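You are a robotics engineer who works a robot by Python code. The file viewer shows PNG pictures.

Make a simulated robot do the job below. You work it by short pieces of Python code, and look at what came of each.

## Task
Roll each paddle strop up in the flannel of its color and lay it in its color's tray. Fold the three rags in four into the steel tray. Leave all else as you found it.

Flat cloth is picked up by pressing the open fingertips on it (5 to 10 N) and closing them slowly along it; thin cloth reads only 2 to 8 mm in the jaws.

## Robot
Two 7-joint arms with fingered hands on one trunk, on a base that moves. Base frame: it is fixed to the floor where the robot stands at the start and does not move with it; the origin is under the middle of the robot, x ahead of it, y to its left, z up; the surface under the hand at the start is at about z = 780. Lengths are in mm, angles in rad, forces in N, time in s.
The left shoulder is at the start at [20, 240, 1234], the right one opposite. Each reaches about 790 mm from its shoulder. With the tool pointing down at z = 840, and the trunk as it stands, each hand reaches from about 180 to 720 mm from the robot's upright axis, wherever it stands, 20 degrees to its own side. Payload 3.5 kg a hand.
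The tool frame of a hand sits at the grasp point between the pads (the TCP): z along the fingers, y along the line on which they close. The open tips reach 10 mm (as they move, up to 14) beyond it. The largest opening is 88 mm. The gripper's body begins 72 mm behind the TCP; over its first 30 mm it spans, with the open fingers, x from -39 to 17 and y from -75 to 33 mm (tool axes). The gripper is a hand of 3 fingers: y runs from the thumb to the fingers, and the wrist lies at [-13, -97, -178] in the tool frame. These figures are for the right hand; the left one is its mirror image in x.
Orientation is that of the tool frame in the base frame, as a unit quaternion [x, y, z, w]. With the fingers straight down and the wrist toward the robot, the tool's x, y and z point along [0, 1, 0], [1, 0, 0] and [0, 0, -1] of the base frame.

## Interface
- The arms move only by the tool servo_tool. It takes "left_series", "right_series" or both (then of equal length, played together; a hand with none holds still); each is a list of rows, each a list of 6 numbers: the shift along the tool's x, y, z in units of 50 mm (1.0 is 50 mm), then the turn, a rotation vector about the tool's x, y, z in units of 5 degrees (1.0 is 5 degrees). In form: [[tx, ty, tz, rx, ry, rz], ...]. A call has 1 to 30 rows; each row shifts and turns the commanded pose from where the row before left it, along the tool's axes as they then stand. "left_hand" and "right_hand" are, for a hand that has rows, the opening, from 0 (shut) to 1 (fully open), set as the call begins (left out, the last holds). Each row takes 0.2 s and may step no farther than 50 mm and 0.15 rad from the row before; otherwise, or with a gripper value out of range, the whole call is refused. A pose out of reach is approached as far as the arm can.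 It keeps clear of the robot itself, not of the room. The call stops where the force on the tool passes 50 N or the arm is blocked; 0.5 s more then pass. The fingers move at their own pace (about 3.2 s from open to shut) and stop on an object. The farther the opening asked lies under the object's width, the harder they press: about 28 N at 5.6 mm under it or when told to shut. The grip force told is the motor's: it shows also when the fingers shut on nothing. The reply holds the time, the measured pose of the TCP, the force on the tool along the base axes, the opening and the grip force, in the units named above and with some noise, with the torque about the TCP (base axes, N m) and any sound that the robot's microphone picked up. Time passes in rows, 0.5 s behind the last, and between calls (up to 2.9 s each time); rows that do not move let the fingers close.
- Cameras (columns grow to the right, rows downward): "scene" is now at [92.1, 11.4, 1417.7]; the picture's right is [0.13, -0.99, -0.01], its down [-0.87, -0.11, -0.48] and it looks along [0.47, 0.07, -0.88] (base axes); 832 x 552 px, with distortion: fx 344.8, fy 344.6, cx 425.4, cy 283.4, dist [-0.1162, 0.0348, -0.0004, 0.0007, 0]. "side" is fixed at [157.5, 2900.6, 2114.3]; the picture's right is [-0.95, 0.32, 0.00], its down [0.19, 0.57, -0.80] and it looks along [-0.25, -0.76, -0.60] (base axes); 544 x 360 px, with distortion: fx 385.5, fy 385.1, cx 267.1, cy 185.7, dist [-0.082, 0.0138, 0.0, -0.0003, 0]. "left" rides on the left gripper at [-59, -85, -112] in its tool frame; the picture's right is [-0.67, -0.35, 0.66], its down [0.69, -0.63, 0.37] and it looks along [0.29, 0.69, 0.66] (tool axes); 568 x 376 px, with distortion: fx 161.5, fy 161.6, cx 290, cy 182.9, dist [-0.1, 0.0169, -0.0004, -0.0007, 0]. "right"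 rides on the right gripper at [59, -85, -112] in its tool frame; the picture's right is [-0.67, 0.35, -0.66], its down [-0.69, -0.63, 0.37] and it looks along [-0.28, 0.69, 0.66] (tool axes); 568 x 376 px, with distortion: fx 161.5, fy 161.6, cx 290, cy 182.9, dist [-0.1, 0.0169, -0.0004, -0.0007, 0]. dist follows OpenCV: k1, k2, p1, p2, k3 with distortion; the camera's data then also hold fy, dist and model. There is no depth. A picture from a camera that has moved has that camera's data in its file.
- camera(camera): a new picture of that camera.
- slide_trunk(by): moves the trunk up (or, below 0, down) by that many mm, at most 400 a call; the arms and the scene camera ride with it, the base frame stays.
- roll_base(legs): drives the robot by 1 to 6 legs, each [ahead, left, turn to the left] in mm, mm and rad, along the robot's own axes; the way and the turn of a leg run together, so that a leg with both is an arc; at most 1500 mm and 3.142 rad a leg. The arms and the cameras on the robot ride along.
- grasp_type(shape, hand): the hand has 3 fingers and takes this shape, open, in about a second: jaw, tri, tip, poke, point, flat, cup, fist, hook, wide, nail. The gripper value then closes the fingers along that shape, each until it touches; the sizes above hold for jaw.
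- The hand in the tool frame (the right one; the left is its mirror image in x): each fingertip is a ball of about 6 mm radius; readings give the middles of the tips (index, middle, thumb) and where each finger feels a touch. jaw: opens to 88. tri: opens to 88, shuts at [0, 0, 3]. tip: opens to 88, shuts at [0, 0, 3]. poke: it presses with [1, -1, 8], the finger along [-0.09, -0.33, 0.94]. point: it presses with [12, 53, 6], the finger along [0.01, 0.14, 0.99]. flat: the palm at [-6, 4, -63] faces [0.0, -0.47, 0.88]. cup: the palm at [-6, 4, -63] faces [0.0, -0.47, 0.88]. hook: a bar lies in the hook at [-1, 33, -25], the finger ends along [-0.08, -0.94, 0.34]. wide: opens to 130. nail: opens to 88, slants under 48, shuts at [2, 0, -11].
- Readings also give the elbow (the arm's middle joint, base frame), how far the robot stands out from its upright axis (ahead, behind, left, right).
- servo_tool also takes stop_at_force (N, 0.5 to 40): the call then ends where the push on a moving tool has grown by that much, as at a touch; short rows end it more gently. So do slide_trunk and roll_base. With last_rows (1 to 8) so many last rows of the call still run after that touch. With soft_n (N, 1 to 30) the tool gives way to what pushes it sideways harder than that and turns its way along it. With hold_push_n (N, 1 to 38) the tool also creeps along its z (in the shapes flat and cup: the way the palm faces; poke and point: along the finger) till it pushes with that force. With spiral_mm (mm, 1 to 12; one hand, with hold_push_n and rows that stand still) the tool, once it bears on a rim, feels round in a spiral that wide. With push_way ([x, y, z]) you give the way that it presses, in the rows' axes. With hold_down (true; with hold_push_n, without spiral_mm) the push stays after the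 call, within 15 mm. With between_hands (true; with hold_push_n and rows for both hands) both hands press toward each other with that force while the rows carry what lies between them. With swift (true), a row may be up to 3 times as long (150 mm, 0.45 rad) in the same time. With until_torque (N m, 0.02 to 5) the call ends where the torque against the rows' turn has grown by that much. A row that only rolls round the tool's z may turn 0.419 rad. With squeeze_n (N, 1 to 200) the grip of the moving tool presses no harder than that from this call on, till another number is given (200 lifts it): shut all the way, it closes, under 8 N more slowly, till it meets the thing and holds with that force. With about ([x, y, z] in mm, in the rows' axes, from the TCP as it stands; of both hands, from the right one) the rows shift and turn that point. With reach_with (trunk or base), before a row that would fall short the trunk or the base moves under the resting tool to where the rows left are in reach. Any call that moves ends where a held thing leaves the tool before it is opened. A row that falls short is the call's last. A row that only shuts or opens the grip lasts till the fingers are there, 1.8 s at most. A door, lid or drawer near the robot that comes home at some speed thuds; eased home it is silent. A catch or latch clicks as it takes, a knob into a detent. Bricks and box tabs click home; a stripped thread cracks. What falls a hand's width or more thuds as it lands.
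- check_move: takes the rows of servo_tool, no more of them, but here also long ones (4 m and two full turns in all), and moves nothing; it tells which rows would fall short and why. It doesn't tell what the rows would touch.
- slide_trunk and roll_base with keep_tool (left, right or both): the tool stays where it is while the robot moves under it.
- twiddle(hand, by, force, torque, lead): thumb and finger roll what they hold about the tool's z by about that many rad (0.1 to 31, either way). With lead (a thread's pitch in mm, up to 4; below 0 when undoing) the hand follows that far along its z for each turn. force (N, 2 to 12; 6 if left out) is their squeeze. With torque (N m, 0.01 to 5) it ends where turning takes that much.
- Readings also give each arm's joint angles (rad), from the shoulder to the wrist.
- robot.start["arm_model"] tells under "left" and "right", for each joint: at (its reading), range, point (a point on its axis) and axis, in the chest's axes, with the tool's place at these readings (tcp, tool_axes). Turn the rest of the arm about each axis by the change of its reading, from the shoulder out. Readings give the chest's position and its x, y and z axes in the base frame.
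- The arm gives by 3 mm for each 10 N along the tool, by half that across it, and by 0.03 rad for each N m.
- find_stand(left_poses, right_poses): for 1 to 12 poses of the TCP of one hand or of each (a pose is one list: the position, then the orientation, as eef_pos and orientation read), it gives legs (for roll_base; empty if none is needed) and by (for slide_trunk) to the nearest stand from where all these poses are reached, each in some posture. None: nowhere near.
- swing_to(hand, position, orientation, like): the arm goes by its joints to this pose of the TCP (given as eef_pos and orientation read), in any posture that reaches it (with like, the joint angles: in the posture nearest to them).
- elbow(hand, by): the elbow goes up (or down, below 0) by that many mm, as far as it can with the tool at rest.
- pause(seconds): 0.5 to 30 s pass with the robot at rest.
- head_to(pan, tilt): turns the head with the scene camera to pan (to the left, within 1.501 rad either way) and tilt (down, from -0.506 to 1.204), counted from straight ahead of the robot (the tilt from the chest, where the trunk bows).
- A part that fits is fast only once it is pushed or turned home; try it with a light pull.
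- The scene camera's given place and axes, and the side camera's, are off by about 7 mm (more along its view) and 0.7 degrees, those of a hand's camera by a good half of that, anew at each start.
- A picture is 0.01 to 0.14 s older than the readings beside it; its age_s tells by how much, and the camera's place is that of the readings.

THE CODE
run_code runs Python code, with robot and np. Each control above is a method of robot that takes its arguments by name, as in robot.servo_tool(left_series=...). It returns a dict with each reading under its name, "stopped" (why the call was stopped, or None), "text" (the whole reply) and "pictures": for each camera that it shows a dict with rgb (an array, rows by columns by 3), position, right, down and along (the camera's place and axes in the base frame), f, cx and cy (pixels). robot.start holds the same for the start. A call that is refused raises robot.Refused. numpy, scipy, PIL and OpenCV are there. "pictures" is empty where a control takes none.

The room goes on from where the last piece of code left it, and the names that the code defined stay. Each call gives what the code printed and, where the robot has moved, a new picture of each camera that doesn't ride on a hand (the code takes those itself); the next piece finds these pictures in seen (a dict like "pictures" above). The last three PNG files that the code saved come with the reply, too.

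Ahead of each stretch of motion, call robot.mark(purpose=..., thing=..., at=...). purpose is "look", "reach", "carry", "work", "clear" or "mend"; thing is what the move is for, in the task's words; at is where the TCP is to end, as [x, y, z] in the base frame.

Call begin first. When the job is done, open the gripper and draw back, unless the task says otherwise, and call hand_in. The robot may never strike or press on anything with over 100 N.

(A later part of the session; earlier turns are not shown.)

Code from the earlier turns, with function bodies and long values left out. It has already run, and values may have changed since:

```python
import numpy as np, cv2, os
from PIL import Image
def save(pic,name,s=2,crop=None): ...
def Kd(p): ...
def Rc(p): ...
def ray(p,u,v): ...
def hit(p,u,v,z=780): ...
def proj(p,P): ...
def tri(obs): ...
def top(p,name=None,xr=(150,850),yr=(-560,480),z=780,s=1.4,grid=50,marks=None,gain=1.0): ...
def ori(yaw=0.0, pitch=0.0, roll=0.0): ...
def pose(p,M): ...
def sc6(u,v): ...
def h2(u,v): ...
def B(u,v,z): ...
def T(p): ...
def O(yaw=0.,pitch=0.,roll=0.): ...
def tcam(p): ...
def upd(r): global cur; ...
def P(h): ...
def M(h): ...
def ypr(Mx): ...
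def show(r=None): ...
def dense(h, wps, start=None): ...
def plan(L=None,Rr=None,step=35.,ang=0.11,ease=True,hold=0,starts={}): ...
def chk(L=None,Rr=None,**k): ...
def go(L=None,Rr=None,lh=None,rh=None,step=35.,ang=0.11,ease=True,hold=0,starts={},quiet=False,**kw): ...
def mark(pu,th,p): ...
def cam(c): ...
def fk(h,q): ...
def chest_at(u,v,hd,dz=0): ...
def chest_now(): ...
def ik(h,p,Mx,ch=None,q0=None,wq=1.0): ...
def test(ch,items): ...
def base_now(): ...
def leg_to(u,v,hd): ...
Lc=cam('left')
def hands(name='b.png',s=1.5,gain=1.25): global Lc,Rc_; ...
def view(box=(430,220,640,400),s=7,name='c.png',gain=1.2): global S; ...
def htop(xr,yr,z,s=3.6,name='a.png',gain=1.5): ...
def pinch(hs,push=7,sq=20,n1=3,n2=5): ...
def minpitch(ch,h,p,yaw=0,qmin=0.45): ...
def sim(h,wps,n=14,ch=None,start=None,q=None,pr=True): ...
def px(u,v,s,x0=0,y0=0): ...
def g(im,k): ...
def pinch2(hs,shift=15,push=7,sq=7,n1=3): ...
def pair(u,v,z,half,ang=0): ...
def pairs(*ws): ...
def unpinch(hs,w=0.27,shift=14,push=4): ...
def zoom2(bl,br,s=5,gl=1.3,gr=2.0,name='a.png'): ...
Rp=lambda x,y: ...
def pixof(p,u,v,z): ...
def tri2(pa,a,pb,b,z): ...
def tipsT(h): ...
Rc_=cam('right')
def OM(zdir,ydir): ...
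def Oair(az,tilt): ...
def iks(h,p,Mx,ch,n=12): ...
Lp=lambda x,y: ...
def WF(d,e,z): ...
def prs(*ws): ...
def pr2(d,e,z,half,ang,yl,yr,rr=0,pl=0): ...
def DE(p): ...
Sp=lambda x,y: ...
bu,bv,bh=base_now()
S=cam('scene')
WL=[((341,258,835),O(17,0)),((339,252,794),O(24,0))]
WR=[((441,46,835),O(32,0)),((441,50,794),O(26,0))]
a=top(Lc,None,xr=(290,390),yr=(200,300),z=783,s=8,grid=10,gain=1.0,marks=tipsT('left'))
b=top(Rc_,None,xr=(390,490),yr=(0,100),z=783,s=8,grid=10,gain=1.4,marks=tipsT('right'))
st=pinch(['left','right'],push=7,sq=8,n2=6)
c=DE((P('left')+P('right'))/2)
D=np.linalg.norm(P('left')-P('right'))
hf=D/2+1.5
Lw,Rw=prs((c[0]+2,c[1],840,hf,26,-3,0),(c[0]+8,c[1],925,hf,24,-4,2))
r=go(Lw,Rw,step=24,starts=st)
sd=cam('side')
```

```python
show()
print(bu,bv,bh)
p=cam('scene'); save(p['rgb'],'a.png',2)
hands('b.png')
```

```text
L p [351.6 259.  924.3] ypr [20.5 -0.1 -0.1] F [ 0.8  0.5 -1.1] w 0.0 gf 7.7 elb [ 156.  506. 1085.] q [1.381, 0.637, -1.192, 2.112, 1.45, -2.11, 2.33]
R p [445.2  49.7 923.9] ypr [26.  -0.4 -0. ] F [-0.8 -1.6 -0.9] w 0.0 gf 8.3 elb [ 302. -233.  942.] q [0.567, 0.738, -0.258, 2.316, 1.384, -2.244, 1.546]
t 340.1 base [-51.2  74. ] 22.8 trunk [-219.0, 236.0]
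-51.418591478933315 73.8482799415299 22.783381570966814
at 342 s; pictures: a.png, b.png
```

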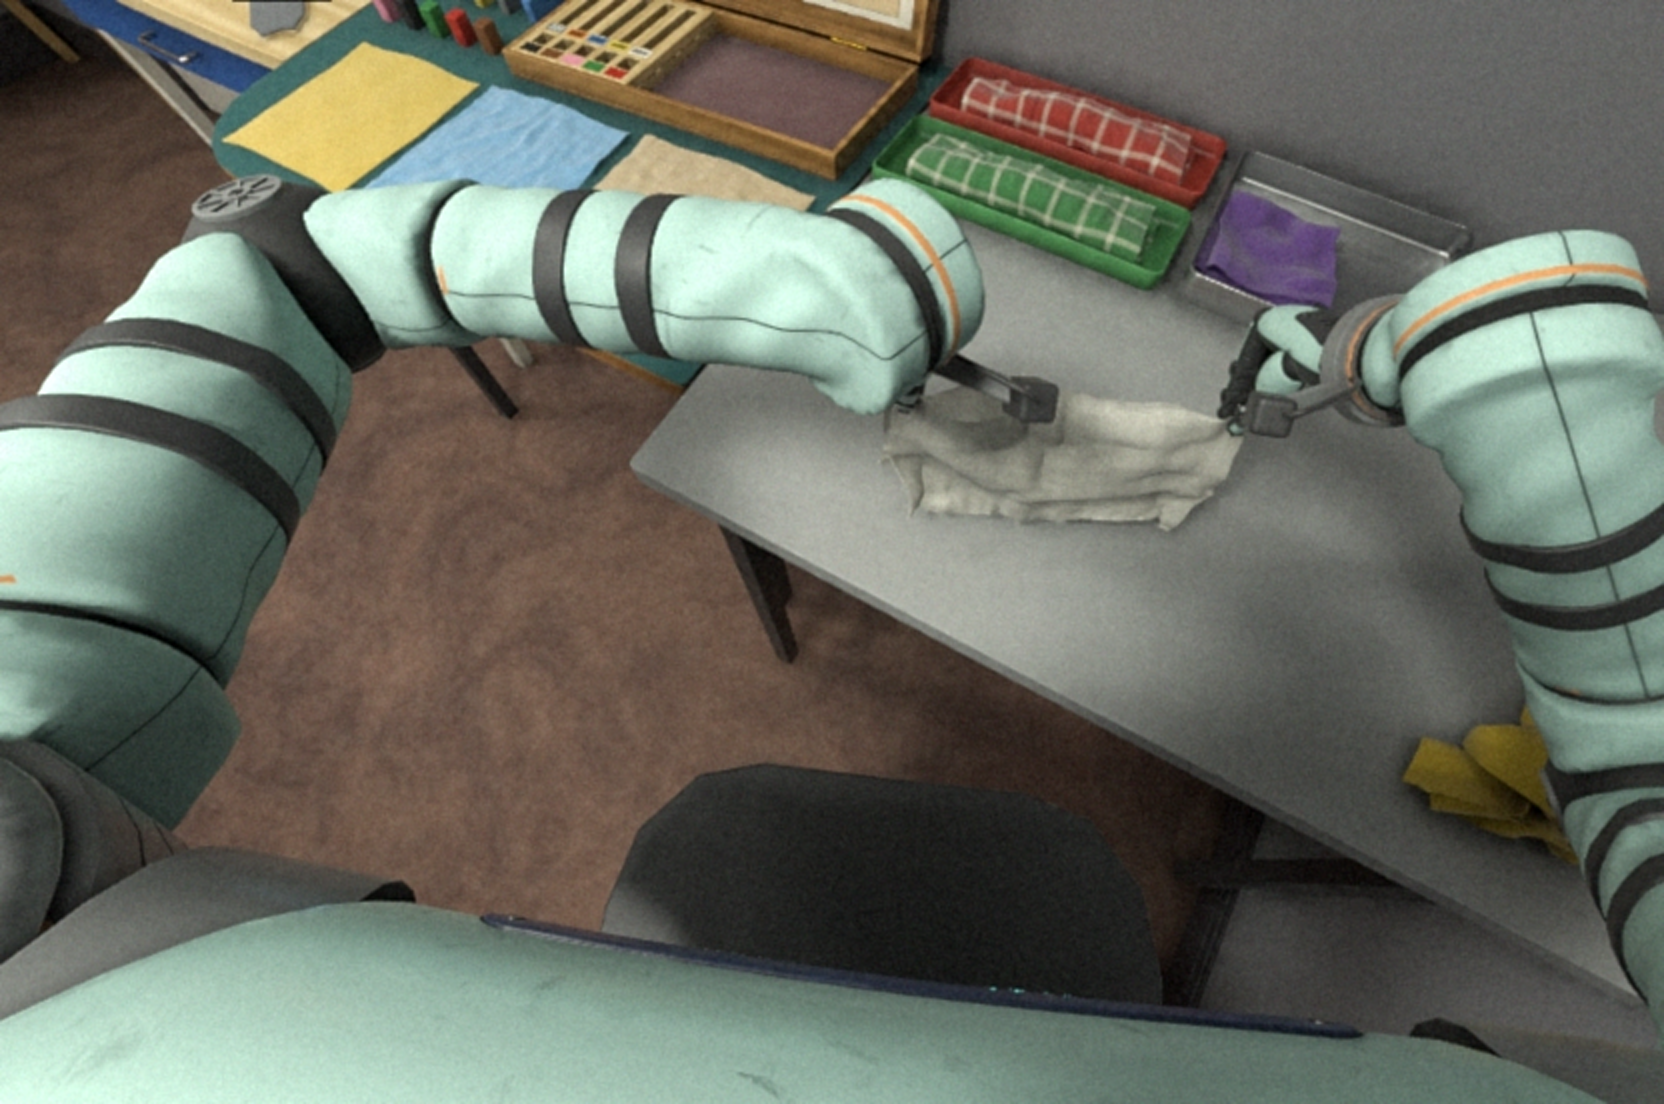

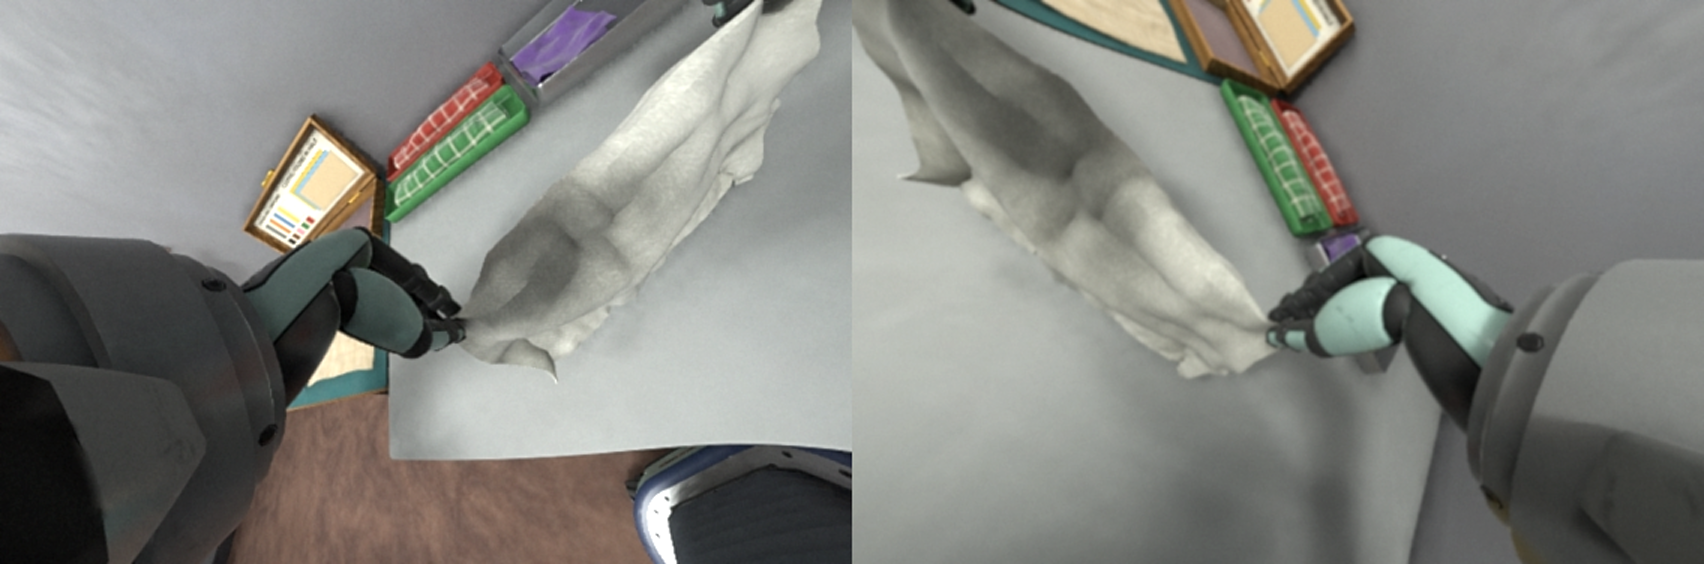

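```python
Lw,Rw=prs((485,-100,890,hf,24,-4,2),(535,-100,843,hf,24,-4,2),(590,-100,803,hf,24,-4,2))
print(Lw[-1][0] if isinstance(Lw[-1],(tuple,list)) else Lw[-1])
print(chk(Lw,Rw))
```

```text
[484.5 315.1 803. ]
every row is in reach
left fingertips at the last pose, as now bent (base frame): [[525.0, 242.0, 801.0], [522.0, 257.0, 801.0], [511.0, 245.0, 801.0]]
right fingertips at the last pose, as now bent (base frame): [[588.0, 34.0, 800.0], [591.0, 19.0, 799.0], [580.0, 25.0, 800.0]]
at 342 s; pictures: scene, side
```

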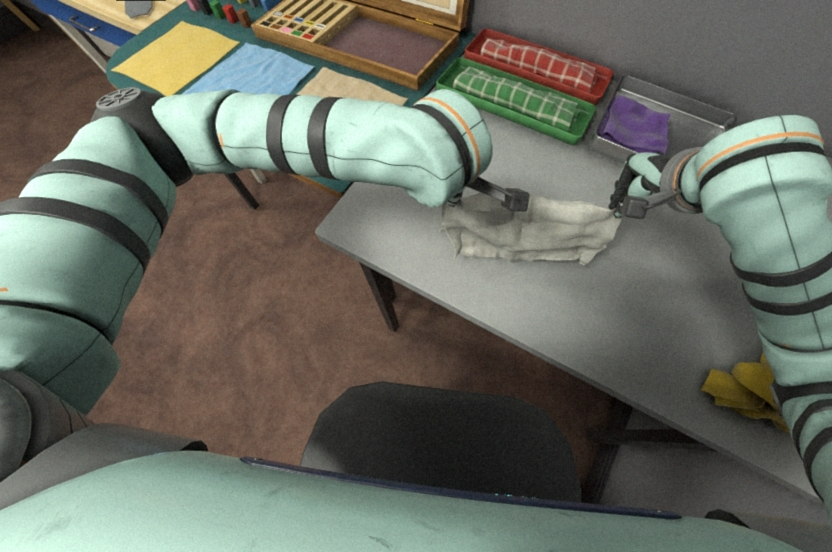

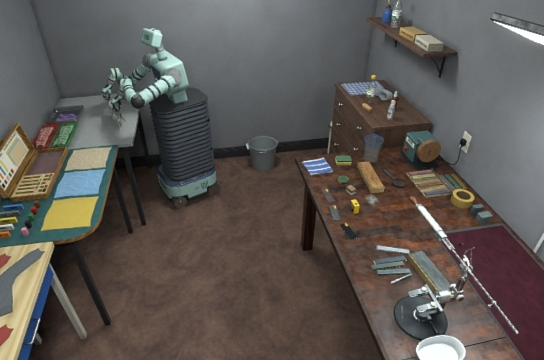

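```python
mark('work','white rag: lay down folded in half',Rw[-1][0])
r=go(Lw,Rw,step=22)
view((420,130,680,310),6,'c.png')
hands('b.png')
```

```text
L p [484.5 314.8 803.1] ypr [19.9  0.3  0.1] F [ 0.2 -0.4  2. ] w 0.0 gf 8.1 elb [ 161.  466. 1026.] q [1.239, 0.454, -1.213, 1.384, 0.962, -1.421, 1.662]
R p [577.8 104.8 803.5] ypr [25.9 -0.1  0.1] F [-1.2 -3.7  1.4] w 0.0 gf 8.0 elb [ 313. -167.  928.] q [0.684, 0.55, -0.386, 1.578, 0.852, -1.506, 0.937]
t 344.4 base [-51.2  74. ] 22.8 trunk [-219.0, 236.0]
at 344 s; pictures: scene, side, c.png, b.png
```

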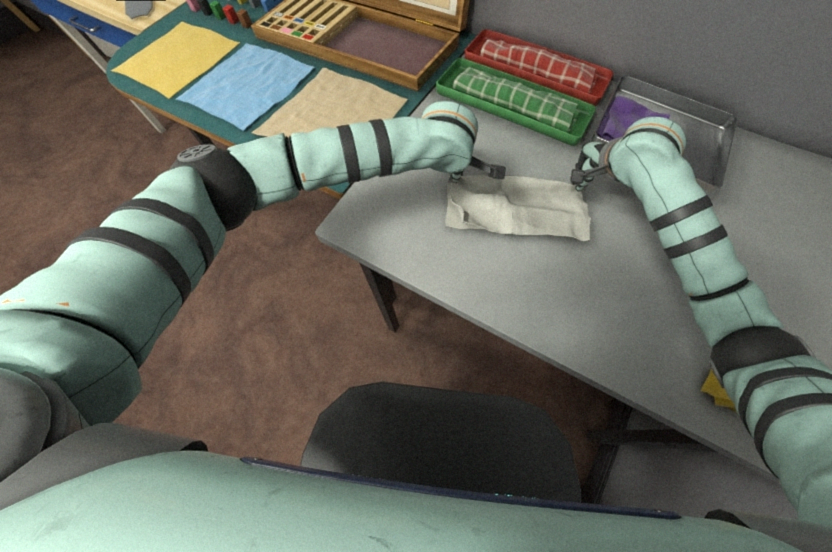

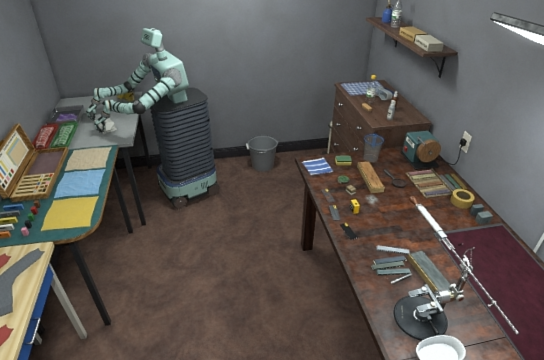

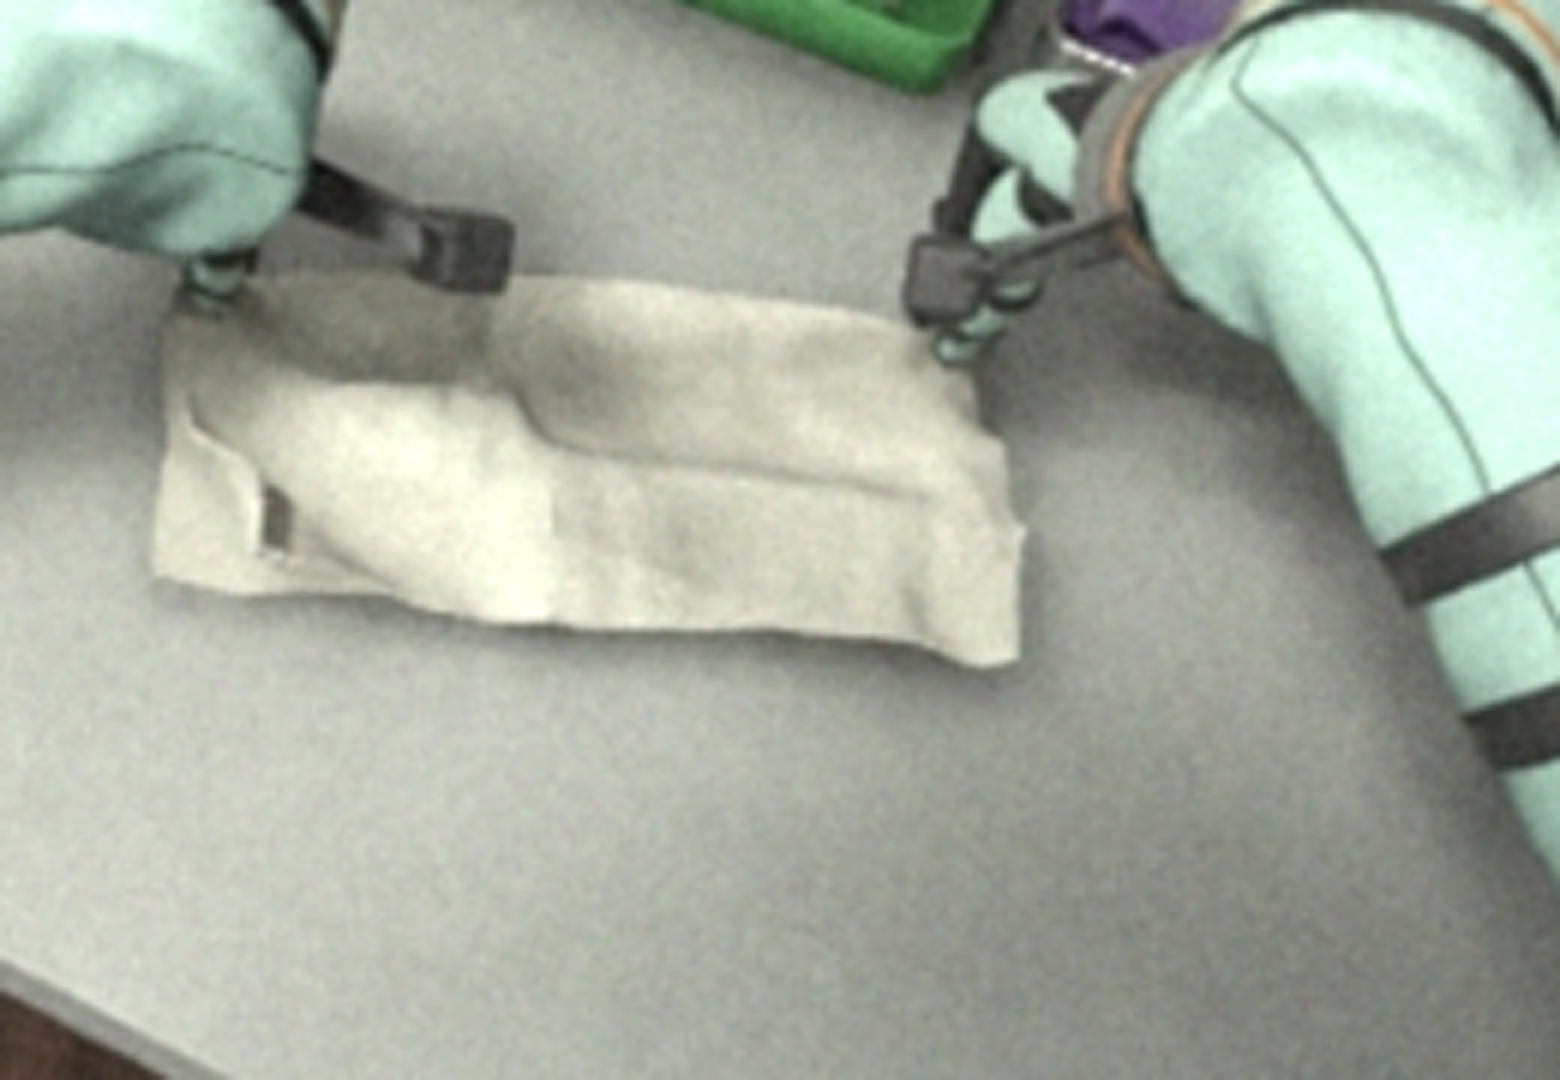

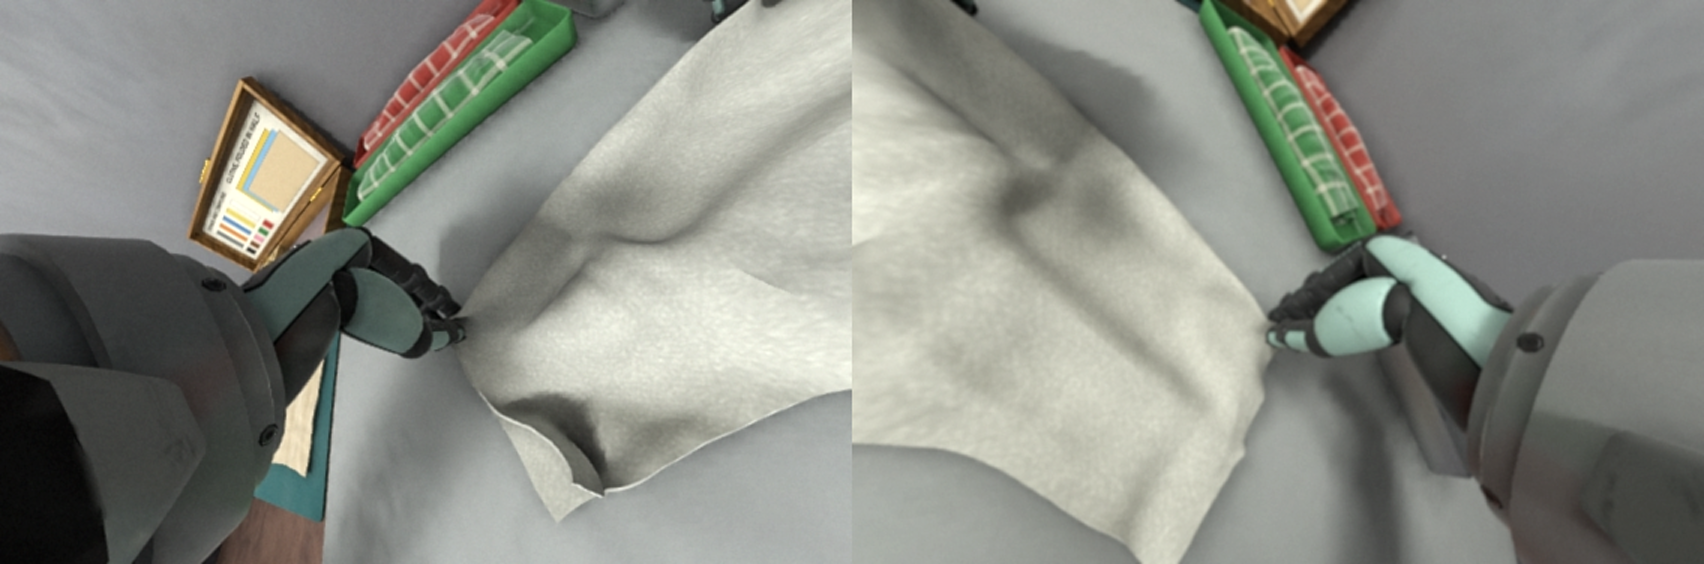

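```python
print(tri([(S,465,222.5),(Lc,402,330)]), tri([(S,445.8,225.8),(Lc,372,346.7)]))
print(hit(S,420+1018/6,130+660/6,785),hit(S,420+1025/6,130+535/6,790))
zoom2((300,230,440,370),(150,200,310,376),s=5,gl=1.1,gr=1.1)
top(S,'c.png',xr=(330,650),yr=(20,380),z=790,s=3.5)
```

```text
(array([395.9, 254.6, 801.5]), [1.8198537174233749, 1.8198537174233953]) (array([382.8, 282.6, 783.9]), [1.182437084285366, 1.1824370842854781])
[485.8  43.4 785. ] [526.2  56.6 790. ]
Traceback (most recent call last):
  File "code138", line 3, in <module>
    zoom2((300,230,440,370),(150,200,310,376),s=5,gl=1.1,gr=1.1)
    ~~~~~^^^^^^^^^^^^^^^^^^^^^^^^^^^^^^^^^^^^^^^^^^^^^^^^^^^^^^^
  File "code67", line 4, in zoom2
    Image.fromarray(np.hstack([a,b])).save(name)
                    ~~~~~~~~~^^^^^^^
ValueError: all the input array dimensions except for the concatenation axis must match exactly, but along dimension 0, the array at index 0 has size 700 and the array at index 1 has size 880
at 344 s; pictures: none, as the robot has not moved
```

```python
zoom2((300,220,456,376),(150,220,306,376),s=5,gl=1.1,gr=1.1)
top(S,'c.png',xr=(330,650),yr=(20,380),z=790,s=3.5)
```

```text
at 344 s; pictures: a.png, c.png
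```

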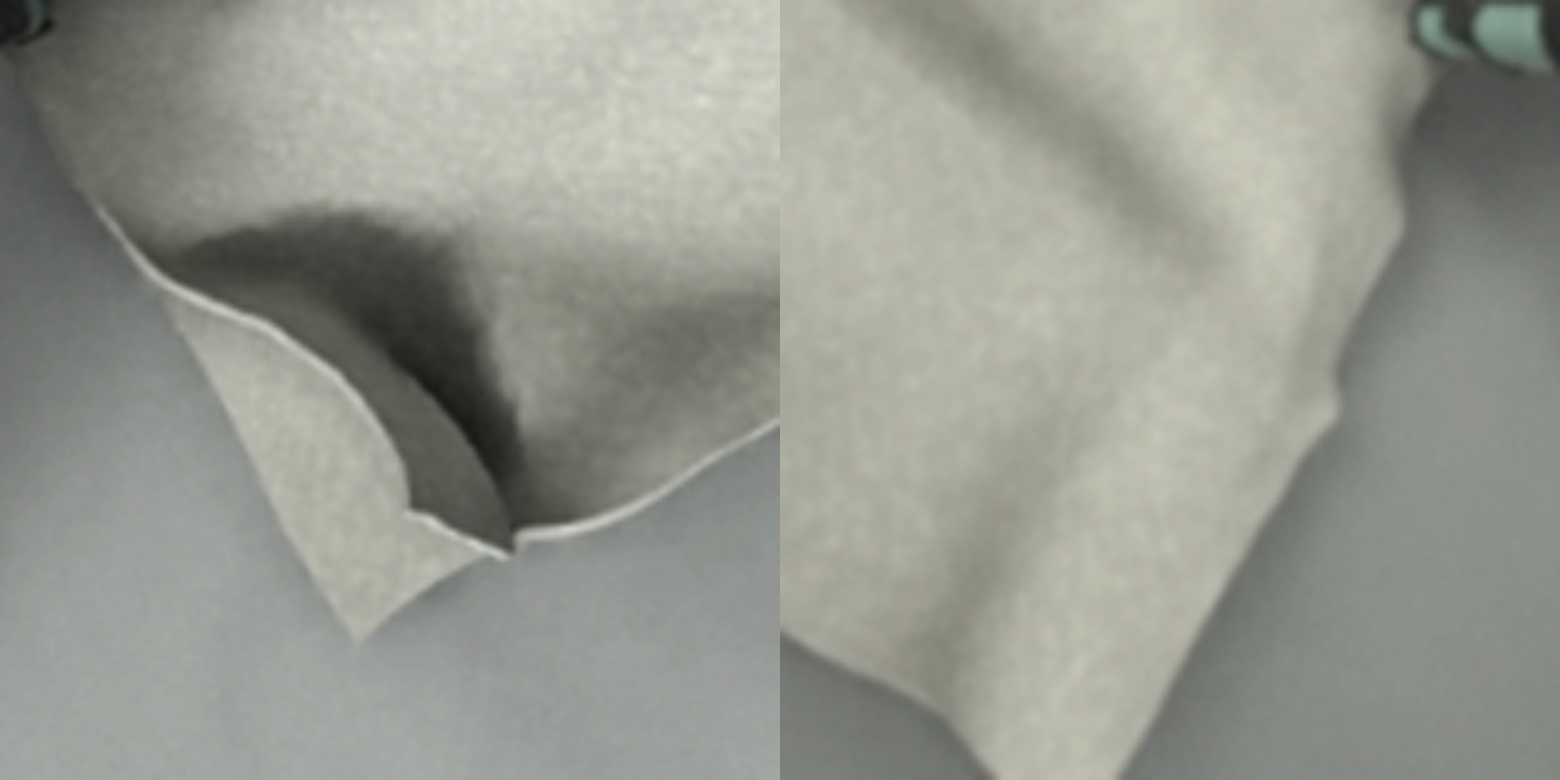

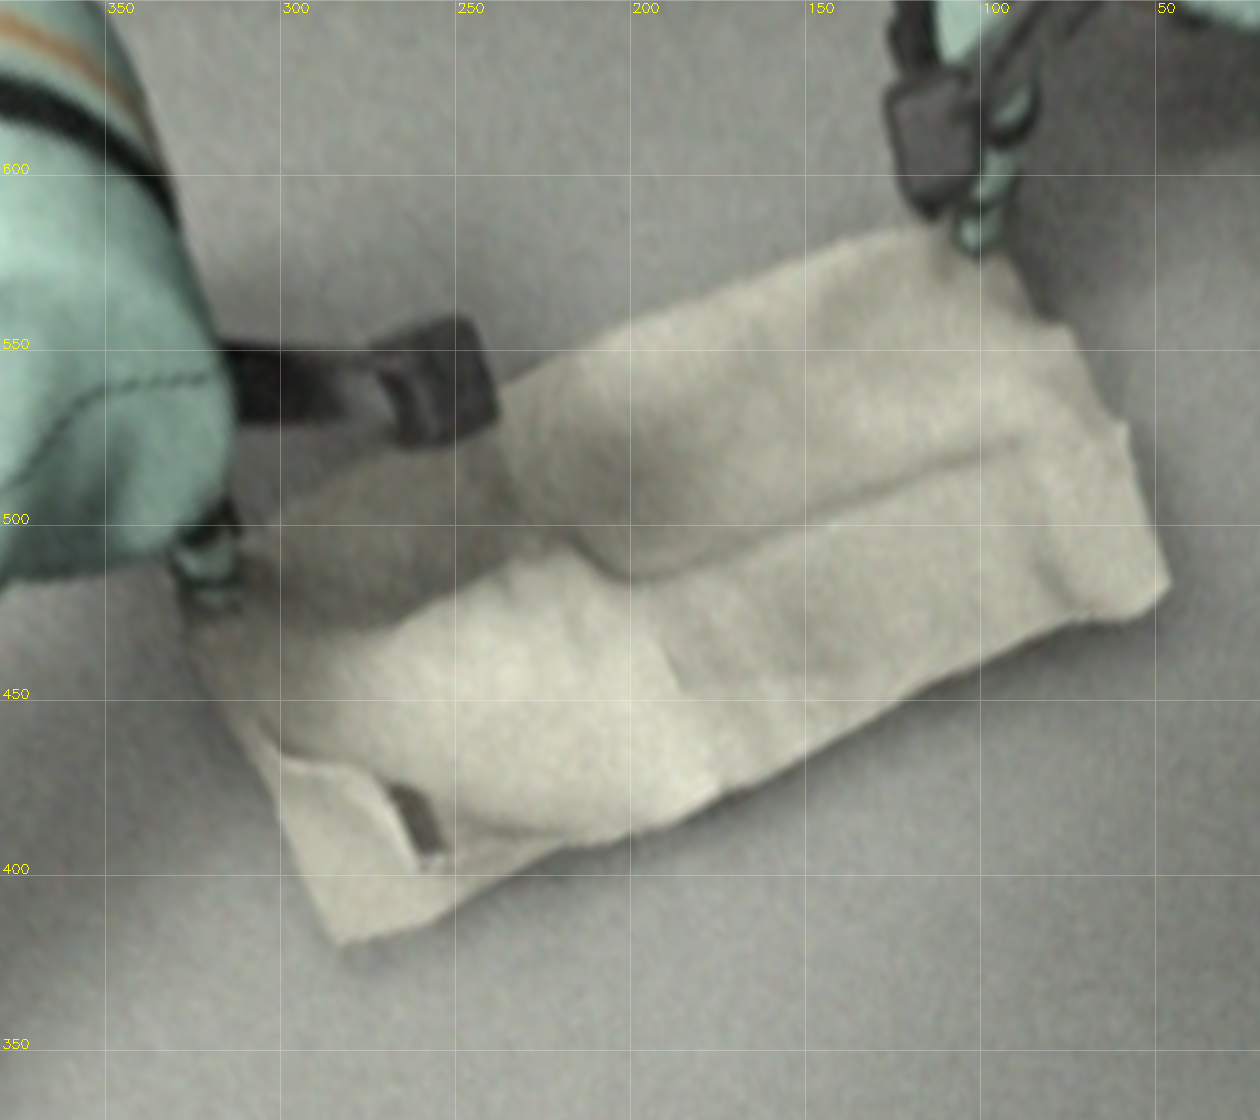

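```python
print('A',tri([(S,463.3,221.3),(Lc,382,322.6)]))
print('B',tri([(S,468.3,222.5),(Lc,402,331.2)]))
print('C',tri([(S,420+245/6,130+465/6),(Lc,300+300/5,220+342/5)]))
print('D',tri([(S,420+197/6,130+425/6),(Lc,300+160/5,220+280/5)]))
print('base',hit(Lc,300+520/5,220+540/5,785),hit(Lc,300+180/5,220+265/5,788))
print(tipsT('left'),tipsT('right'))
import inspect
```

```text
A (array([398.8, 261.5, 799.6]), [4.4486017665171484, 4.448601766517165])
B (array([396.5, 251.1, 805.7]), [4.354378423401667, 4.354378423401711])
C (array([417.8, 272.3, 805.4]), [0.6277328233592885, 0.6277328233593219])
D (array([427.6, 293.1, 799.1]), [1.1391025350744695, 1.1391025350745516])
base [392.8 258.8 785. ] [429.2 293.9 788. ]
[array([488.3, 309.3, 800. ]), array([483.5, 324.2, 800.3]), array([474.5, 311.2, 800. ])] [array([577.9, 111.2, 799.5]), array([582.7,  97.1, 798.6]), array([571.3, 101.9, 799.7])]
at 344 s; pictures: none, as the robot has not moved
```

```python
mark('clear','white rag: left lets go of the fold',(488,316,830))
pL=P('left')
r=go([(pL+[4,1.5,-2],O(20))],None,lh=0.2,step=3,hold=3,quiet=True)
mark('work','white rag: smooth the curled corner',(388,278,793))
r=go([(pL+[2,0,32],O(22)),((445,255,835),O(35)),((428,240,815),O(42)),((422,245,798),O(42))],None,step=22,quiet=True)
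r=go([((404,263,796),O(42)),((390,276,794),O(42))],None,step=8,stop_at_force=9)
view((420,130,680,310),6,'c.png')
hands('b.png')
```

```text
L p [390.1 275.9 794.2] ypr [42.2 -0.3 -0.2] F [0.3 0.3 0.4] w 18.6 gf 0.0 elb [148. 459. 997.] q [1.147, 0.417, -1.262, 1.7, 1.133, -2.079, 2.484]
R p [577.6 104.8 803.4] ypr [25.9  0.1  0.2] F [-1.2 -4.1  0.7] w 0.0 gf 7.8 elb [ 313. -167.  928.] q [0.684, 0.548, -0.387, 1.576, 0.852, -1.503, 0.935]
t 350.1 base [-51.2  74. ] 22.8 trunk [-219.0, 236.0]
at 350 s; pictures: scene, side, c.png, b.png
```

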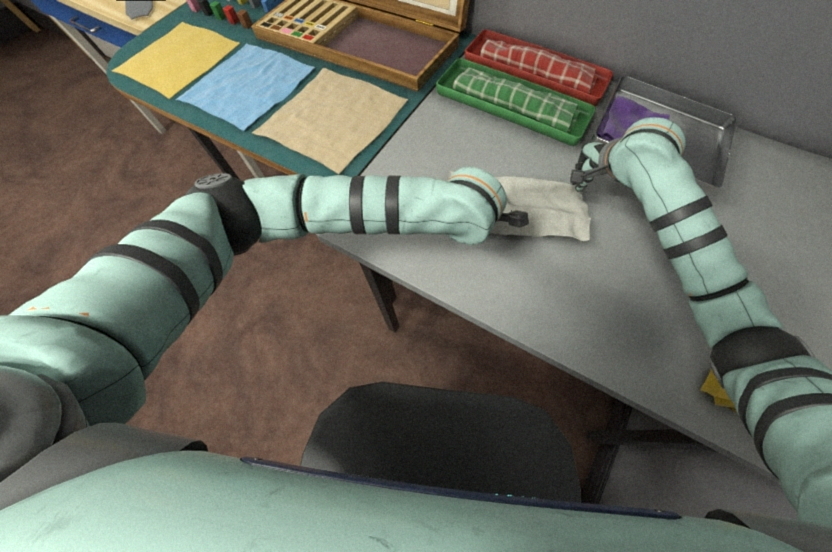

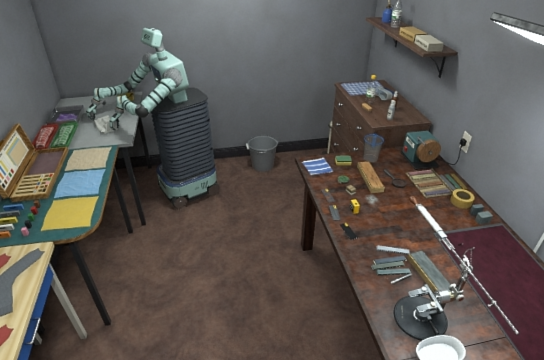

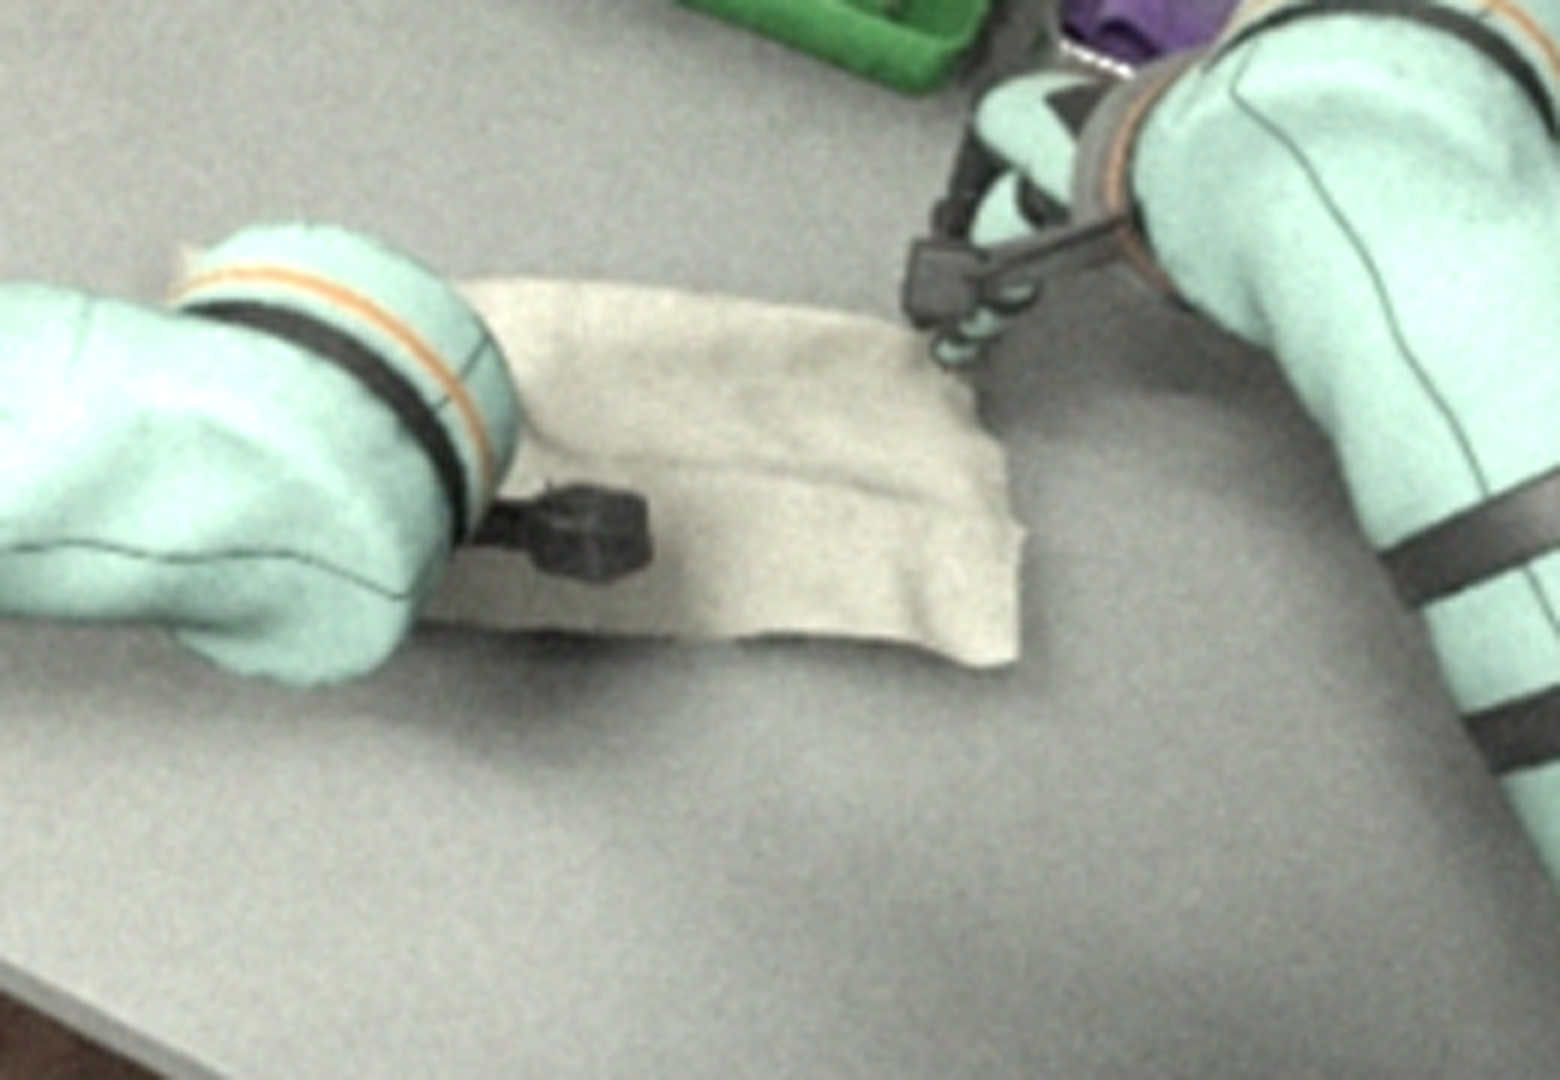

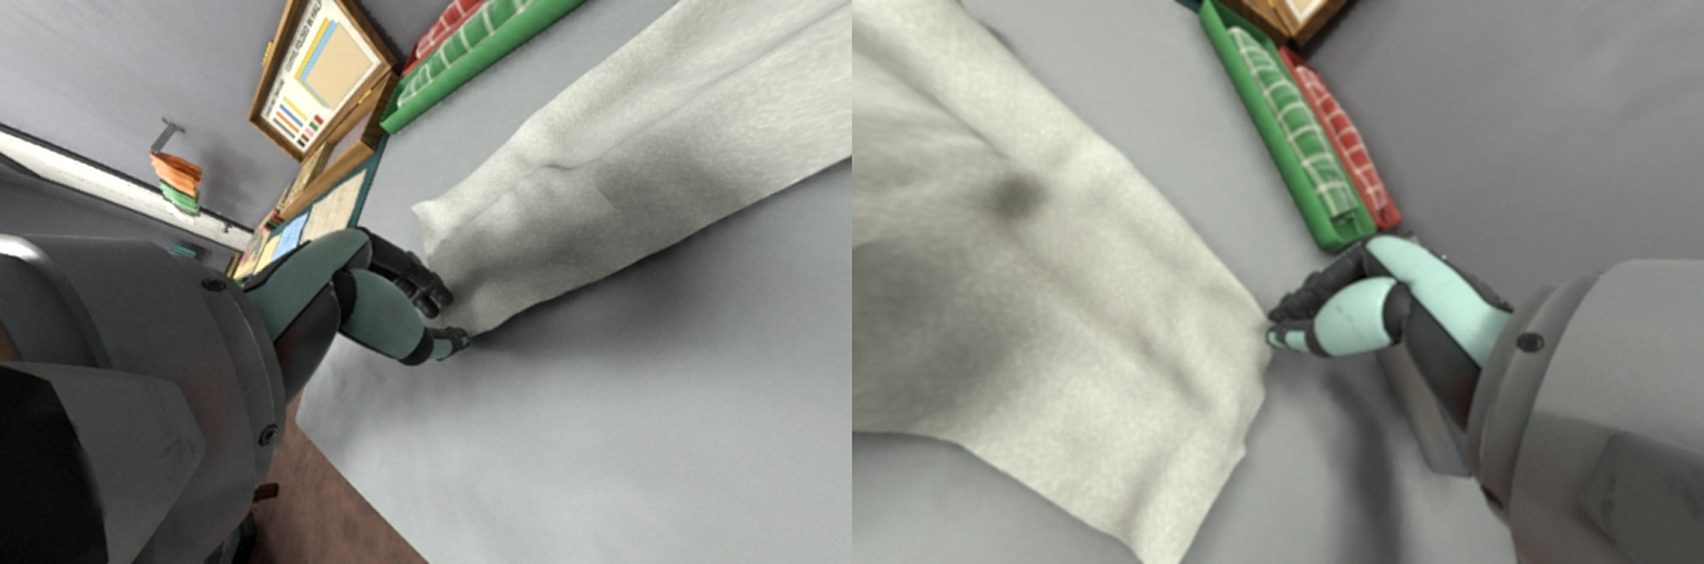

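```python
r=go([((389,277,790.5),O(42))],None,step=2,stop_at_force=8,hold=1)
pR=P('right')
mark('clear','white rag: let go of the fold',(582,107,802))
r=go([((386,280,812),O(40))],[(pR+[5,2.4,-2],O(26))],rh=0.25,step=5,hold=1,quiet=True)
Lw=[((372,300,850),O(32)),((335,350,900),O(20))]
Rw=[(pR+[4,0,35],O(32)),((530,140,860),O(75)),((485,180,850),O(113))]
print(chk(Lw,Rw))
```

```text
L p [389.2 276.9 791.6] ypr [42.1 -0.1  0.5] F [-1.1  0.1  3.6] w 19.2 gf 0.1 elb [148. 458. 996.] q [1.145, 0.415, -1.267, 1.693, 1.129, -2.08, 2.48]
R p [577.7 104.5 803.4] ypr [25.9  0.1  0.2] F [-1.2 -4.   0.7] w 0.0 gf 8.5 elb [ 313. -167.  928.] q [0.684, 0.548, -0.387, 1.576, 0.85, -1.503, 0.935]
t 351.5 base [-51.2  74. ] 22.8 trunk [-219.0, 236.0]
every row is in reach
left fingertips at the last pose, as now bent (base frame): [[392.0, 300.0, 897.0], [390.0, 314.0, 897.0], [361.0, 299.0, 898.0]]
right fingertips at the last pose, as now bent (base frame): [[495.0, 129.0, 847.0], [509.0, 133.0, 846.0], [509.0, 97.0, 848.0]]
at 353 s; pictures: scene, side
```

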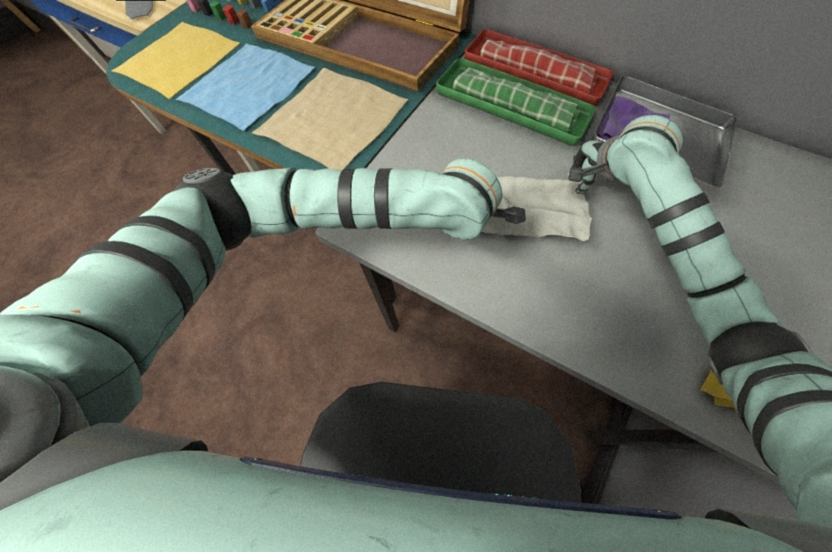

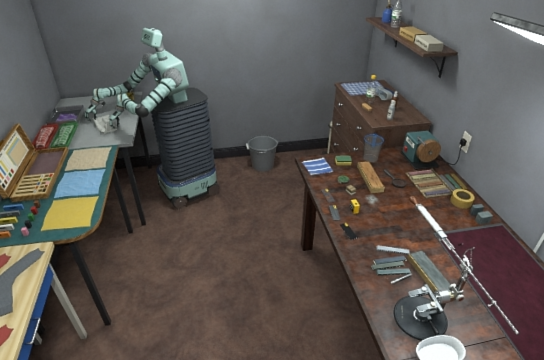

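```python
mark('reach','white rag: middle of the halved strip',(485,180,850))
r=go(Lw,Rw,rh=0.43,step=25,ang=0.13)
view((420,130,680,310),6,'c.png')
top(S,'a.png',xr=(330,650),yr=(20,380),z=788,s=3.5)
hands('b.png')
```

```text
L p [334.3 349.6 899.3] ypr [20.2  0.4  0. ] F [-0.1 -0.6  0.1] w 19.2 gf 0.1 elb [  79.  567. 1065.] q [1.162, 0.895, -1.091, 2.204, 1.258, -1.892, 2.032]
R p [485.1 179.4 850.1] ypr [113.2  -0.   -0.2] F [-1.1 -2.9 -0.5] w 36.8 gf 0.1 elb [ 357. -129.  976.] q [0.93, 0.553, -0.492, 1.381, 1.904, -1.751, -0.414]
t 357.0 base [-51.2  74. ] 22.8 trunk [-219.0, 236.0]
at 357 s; pictures: scene, side, c.png, a.png, b.png
```

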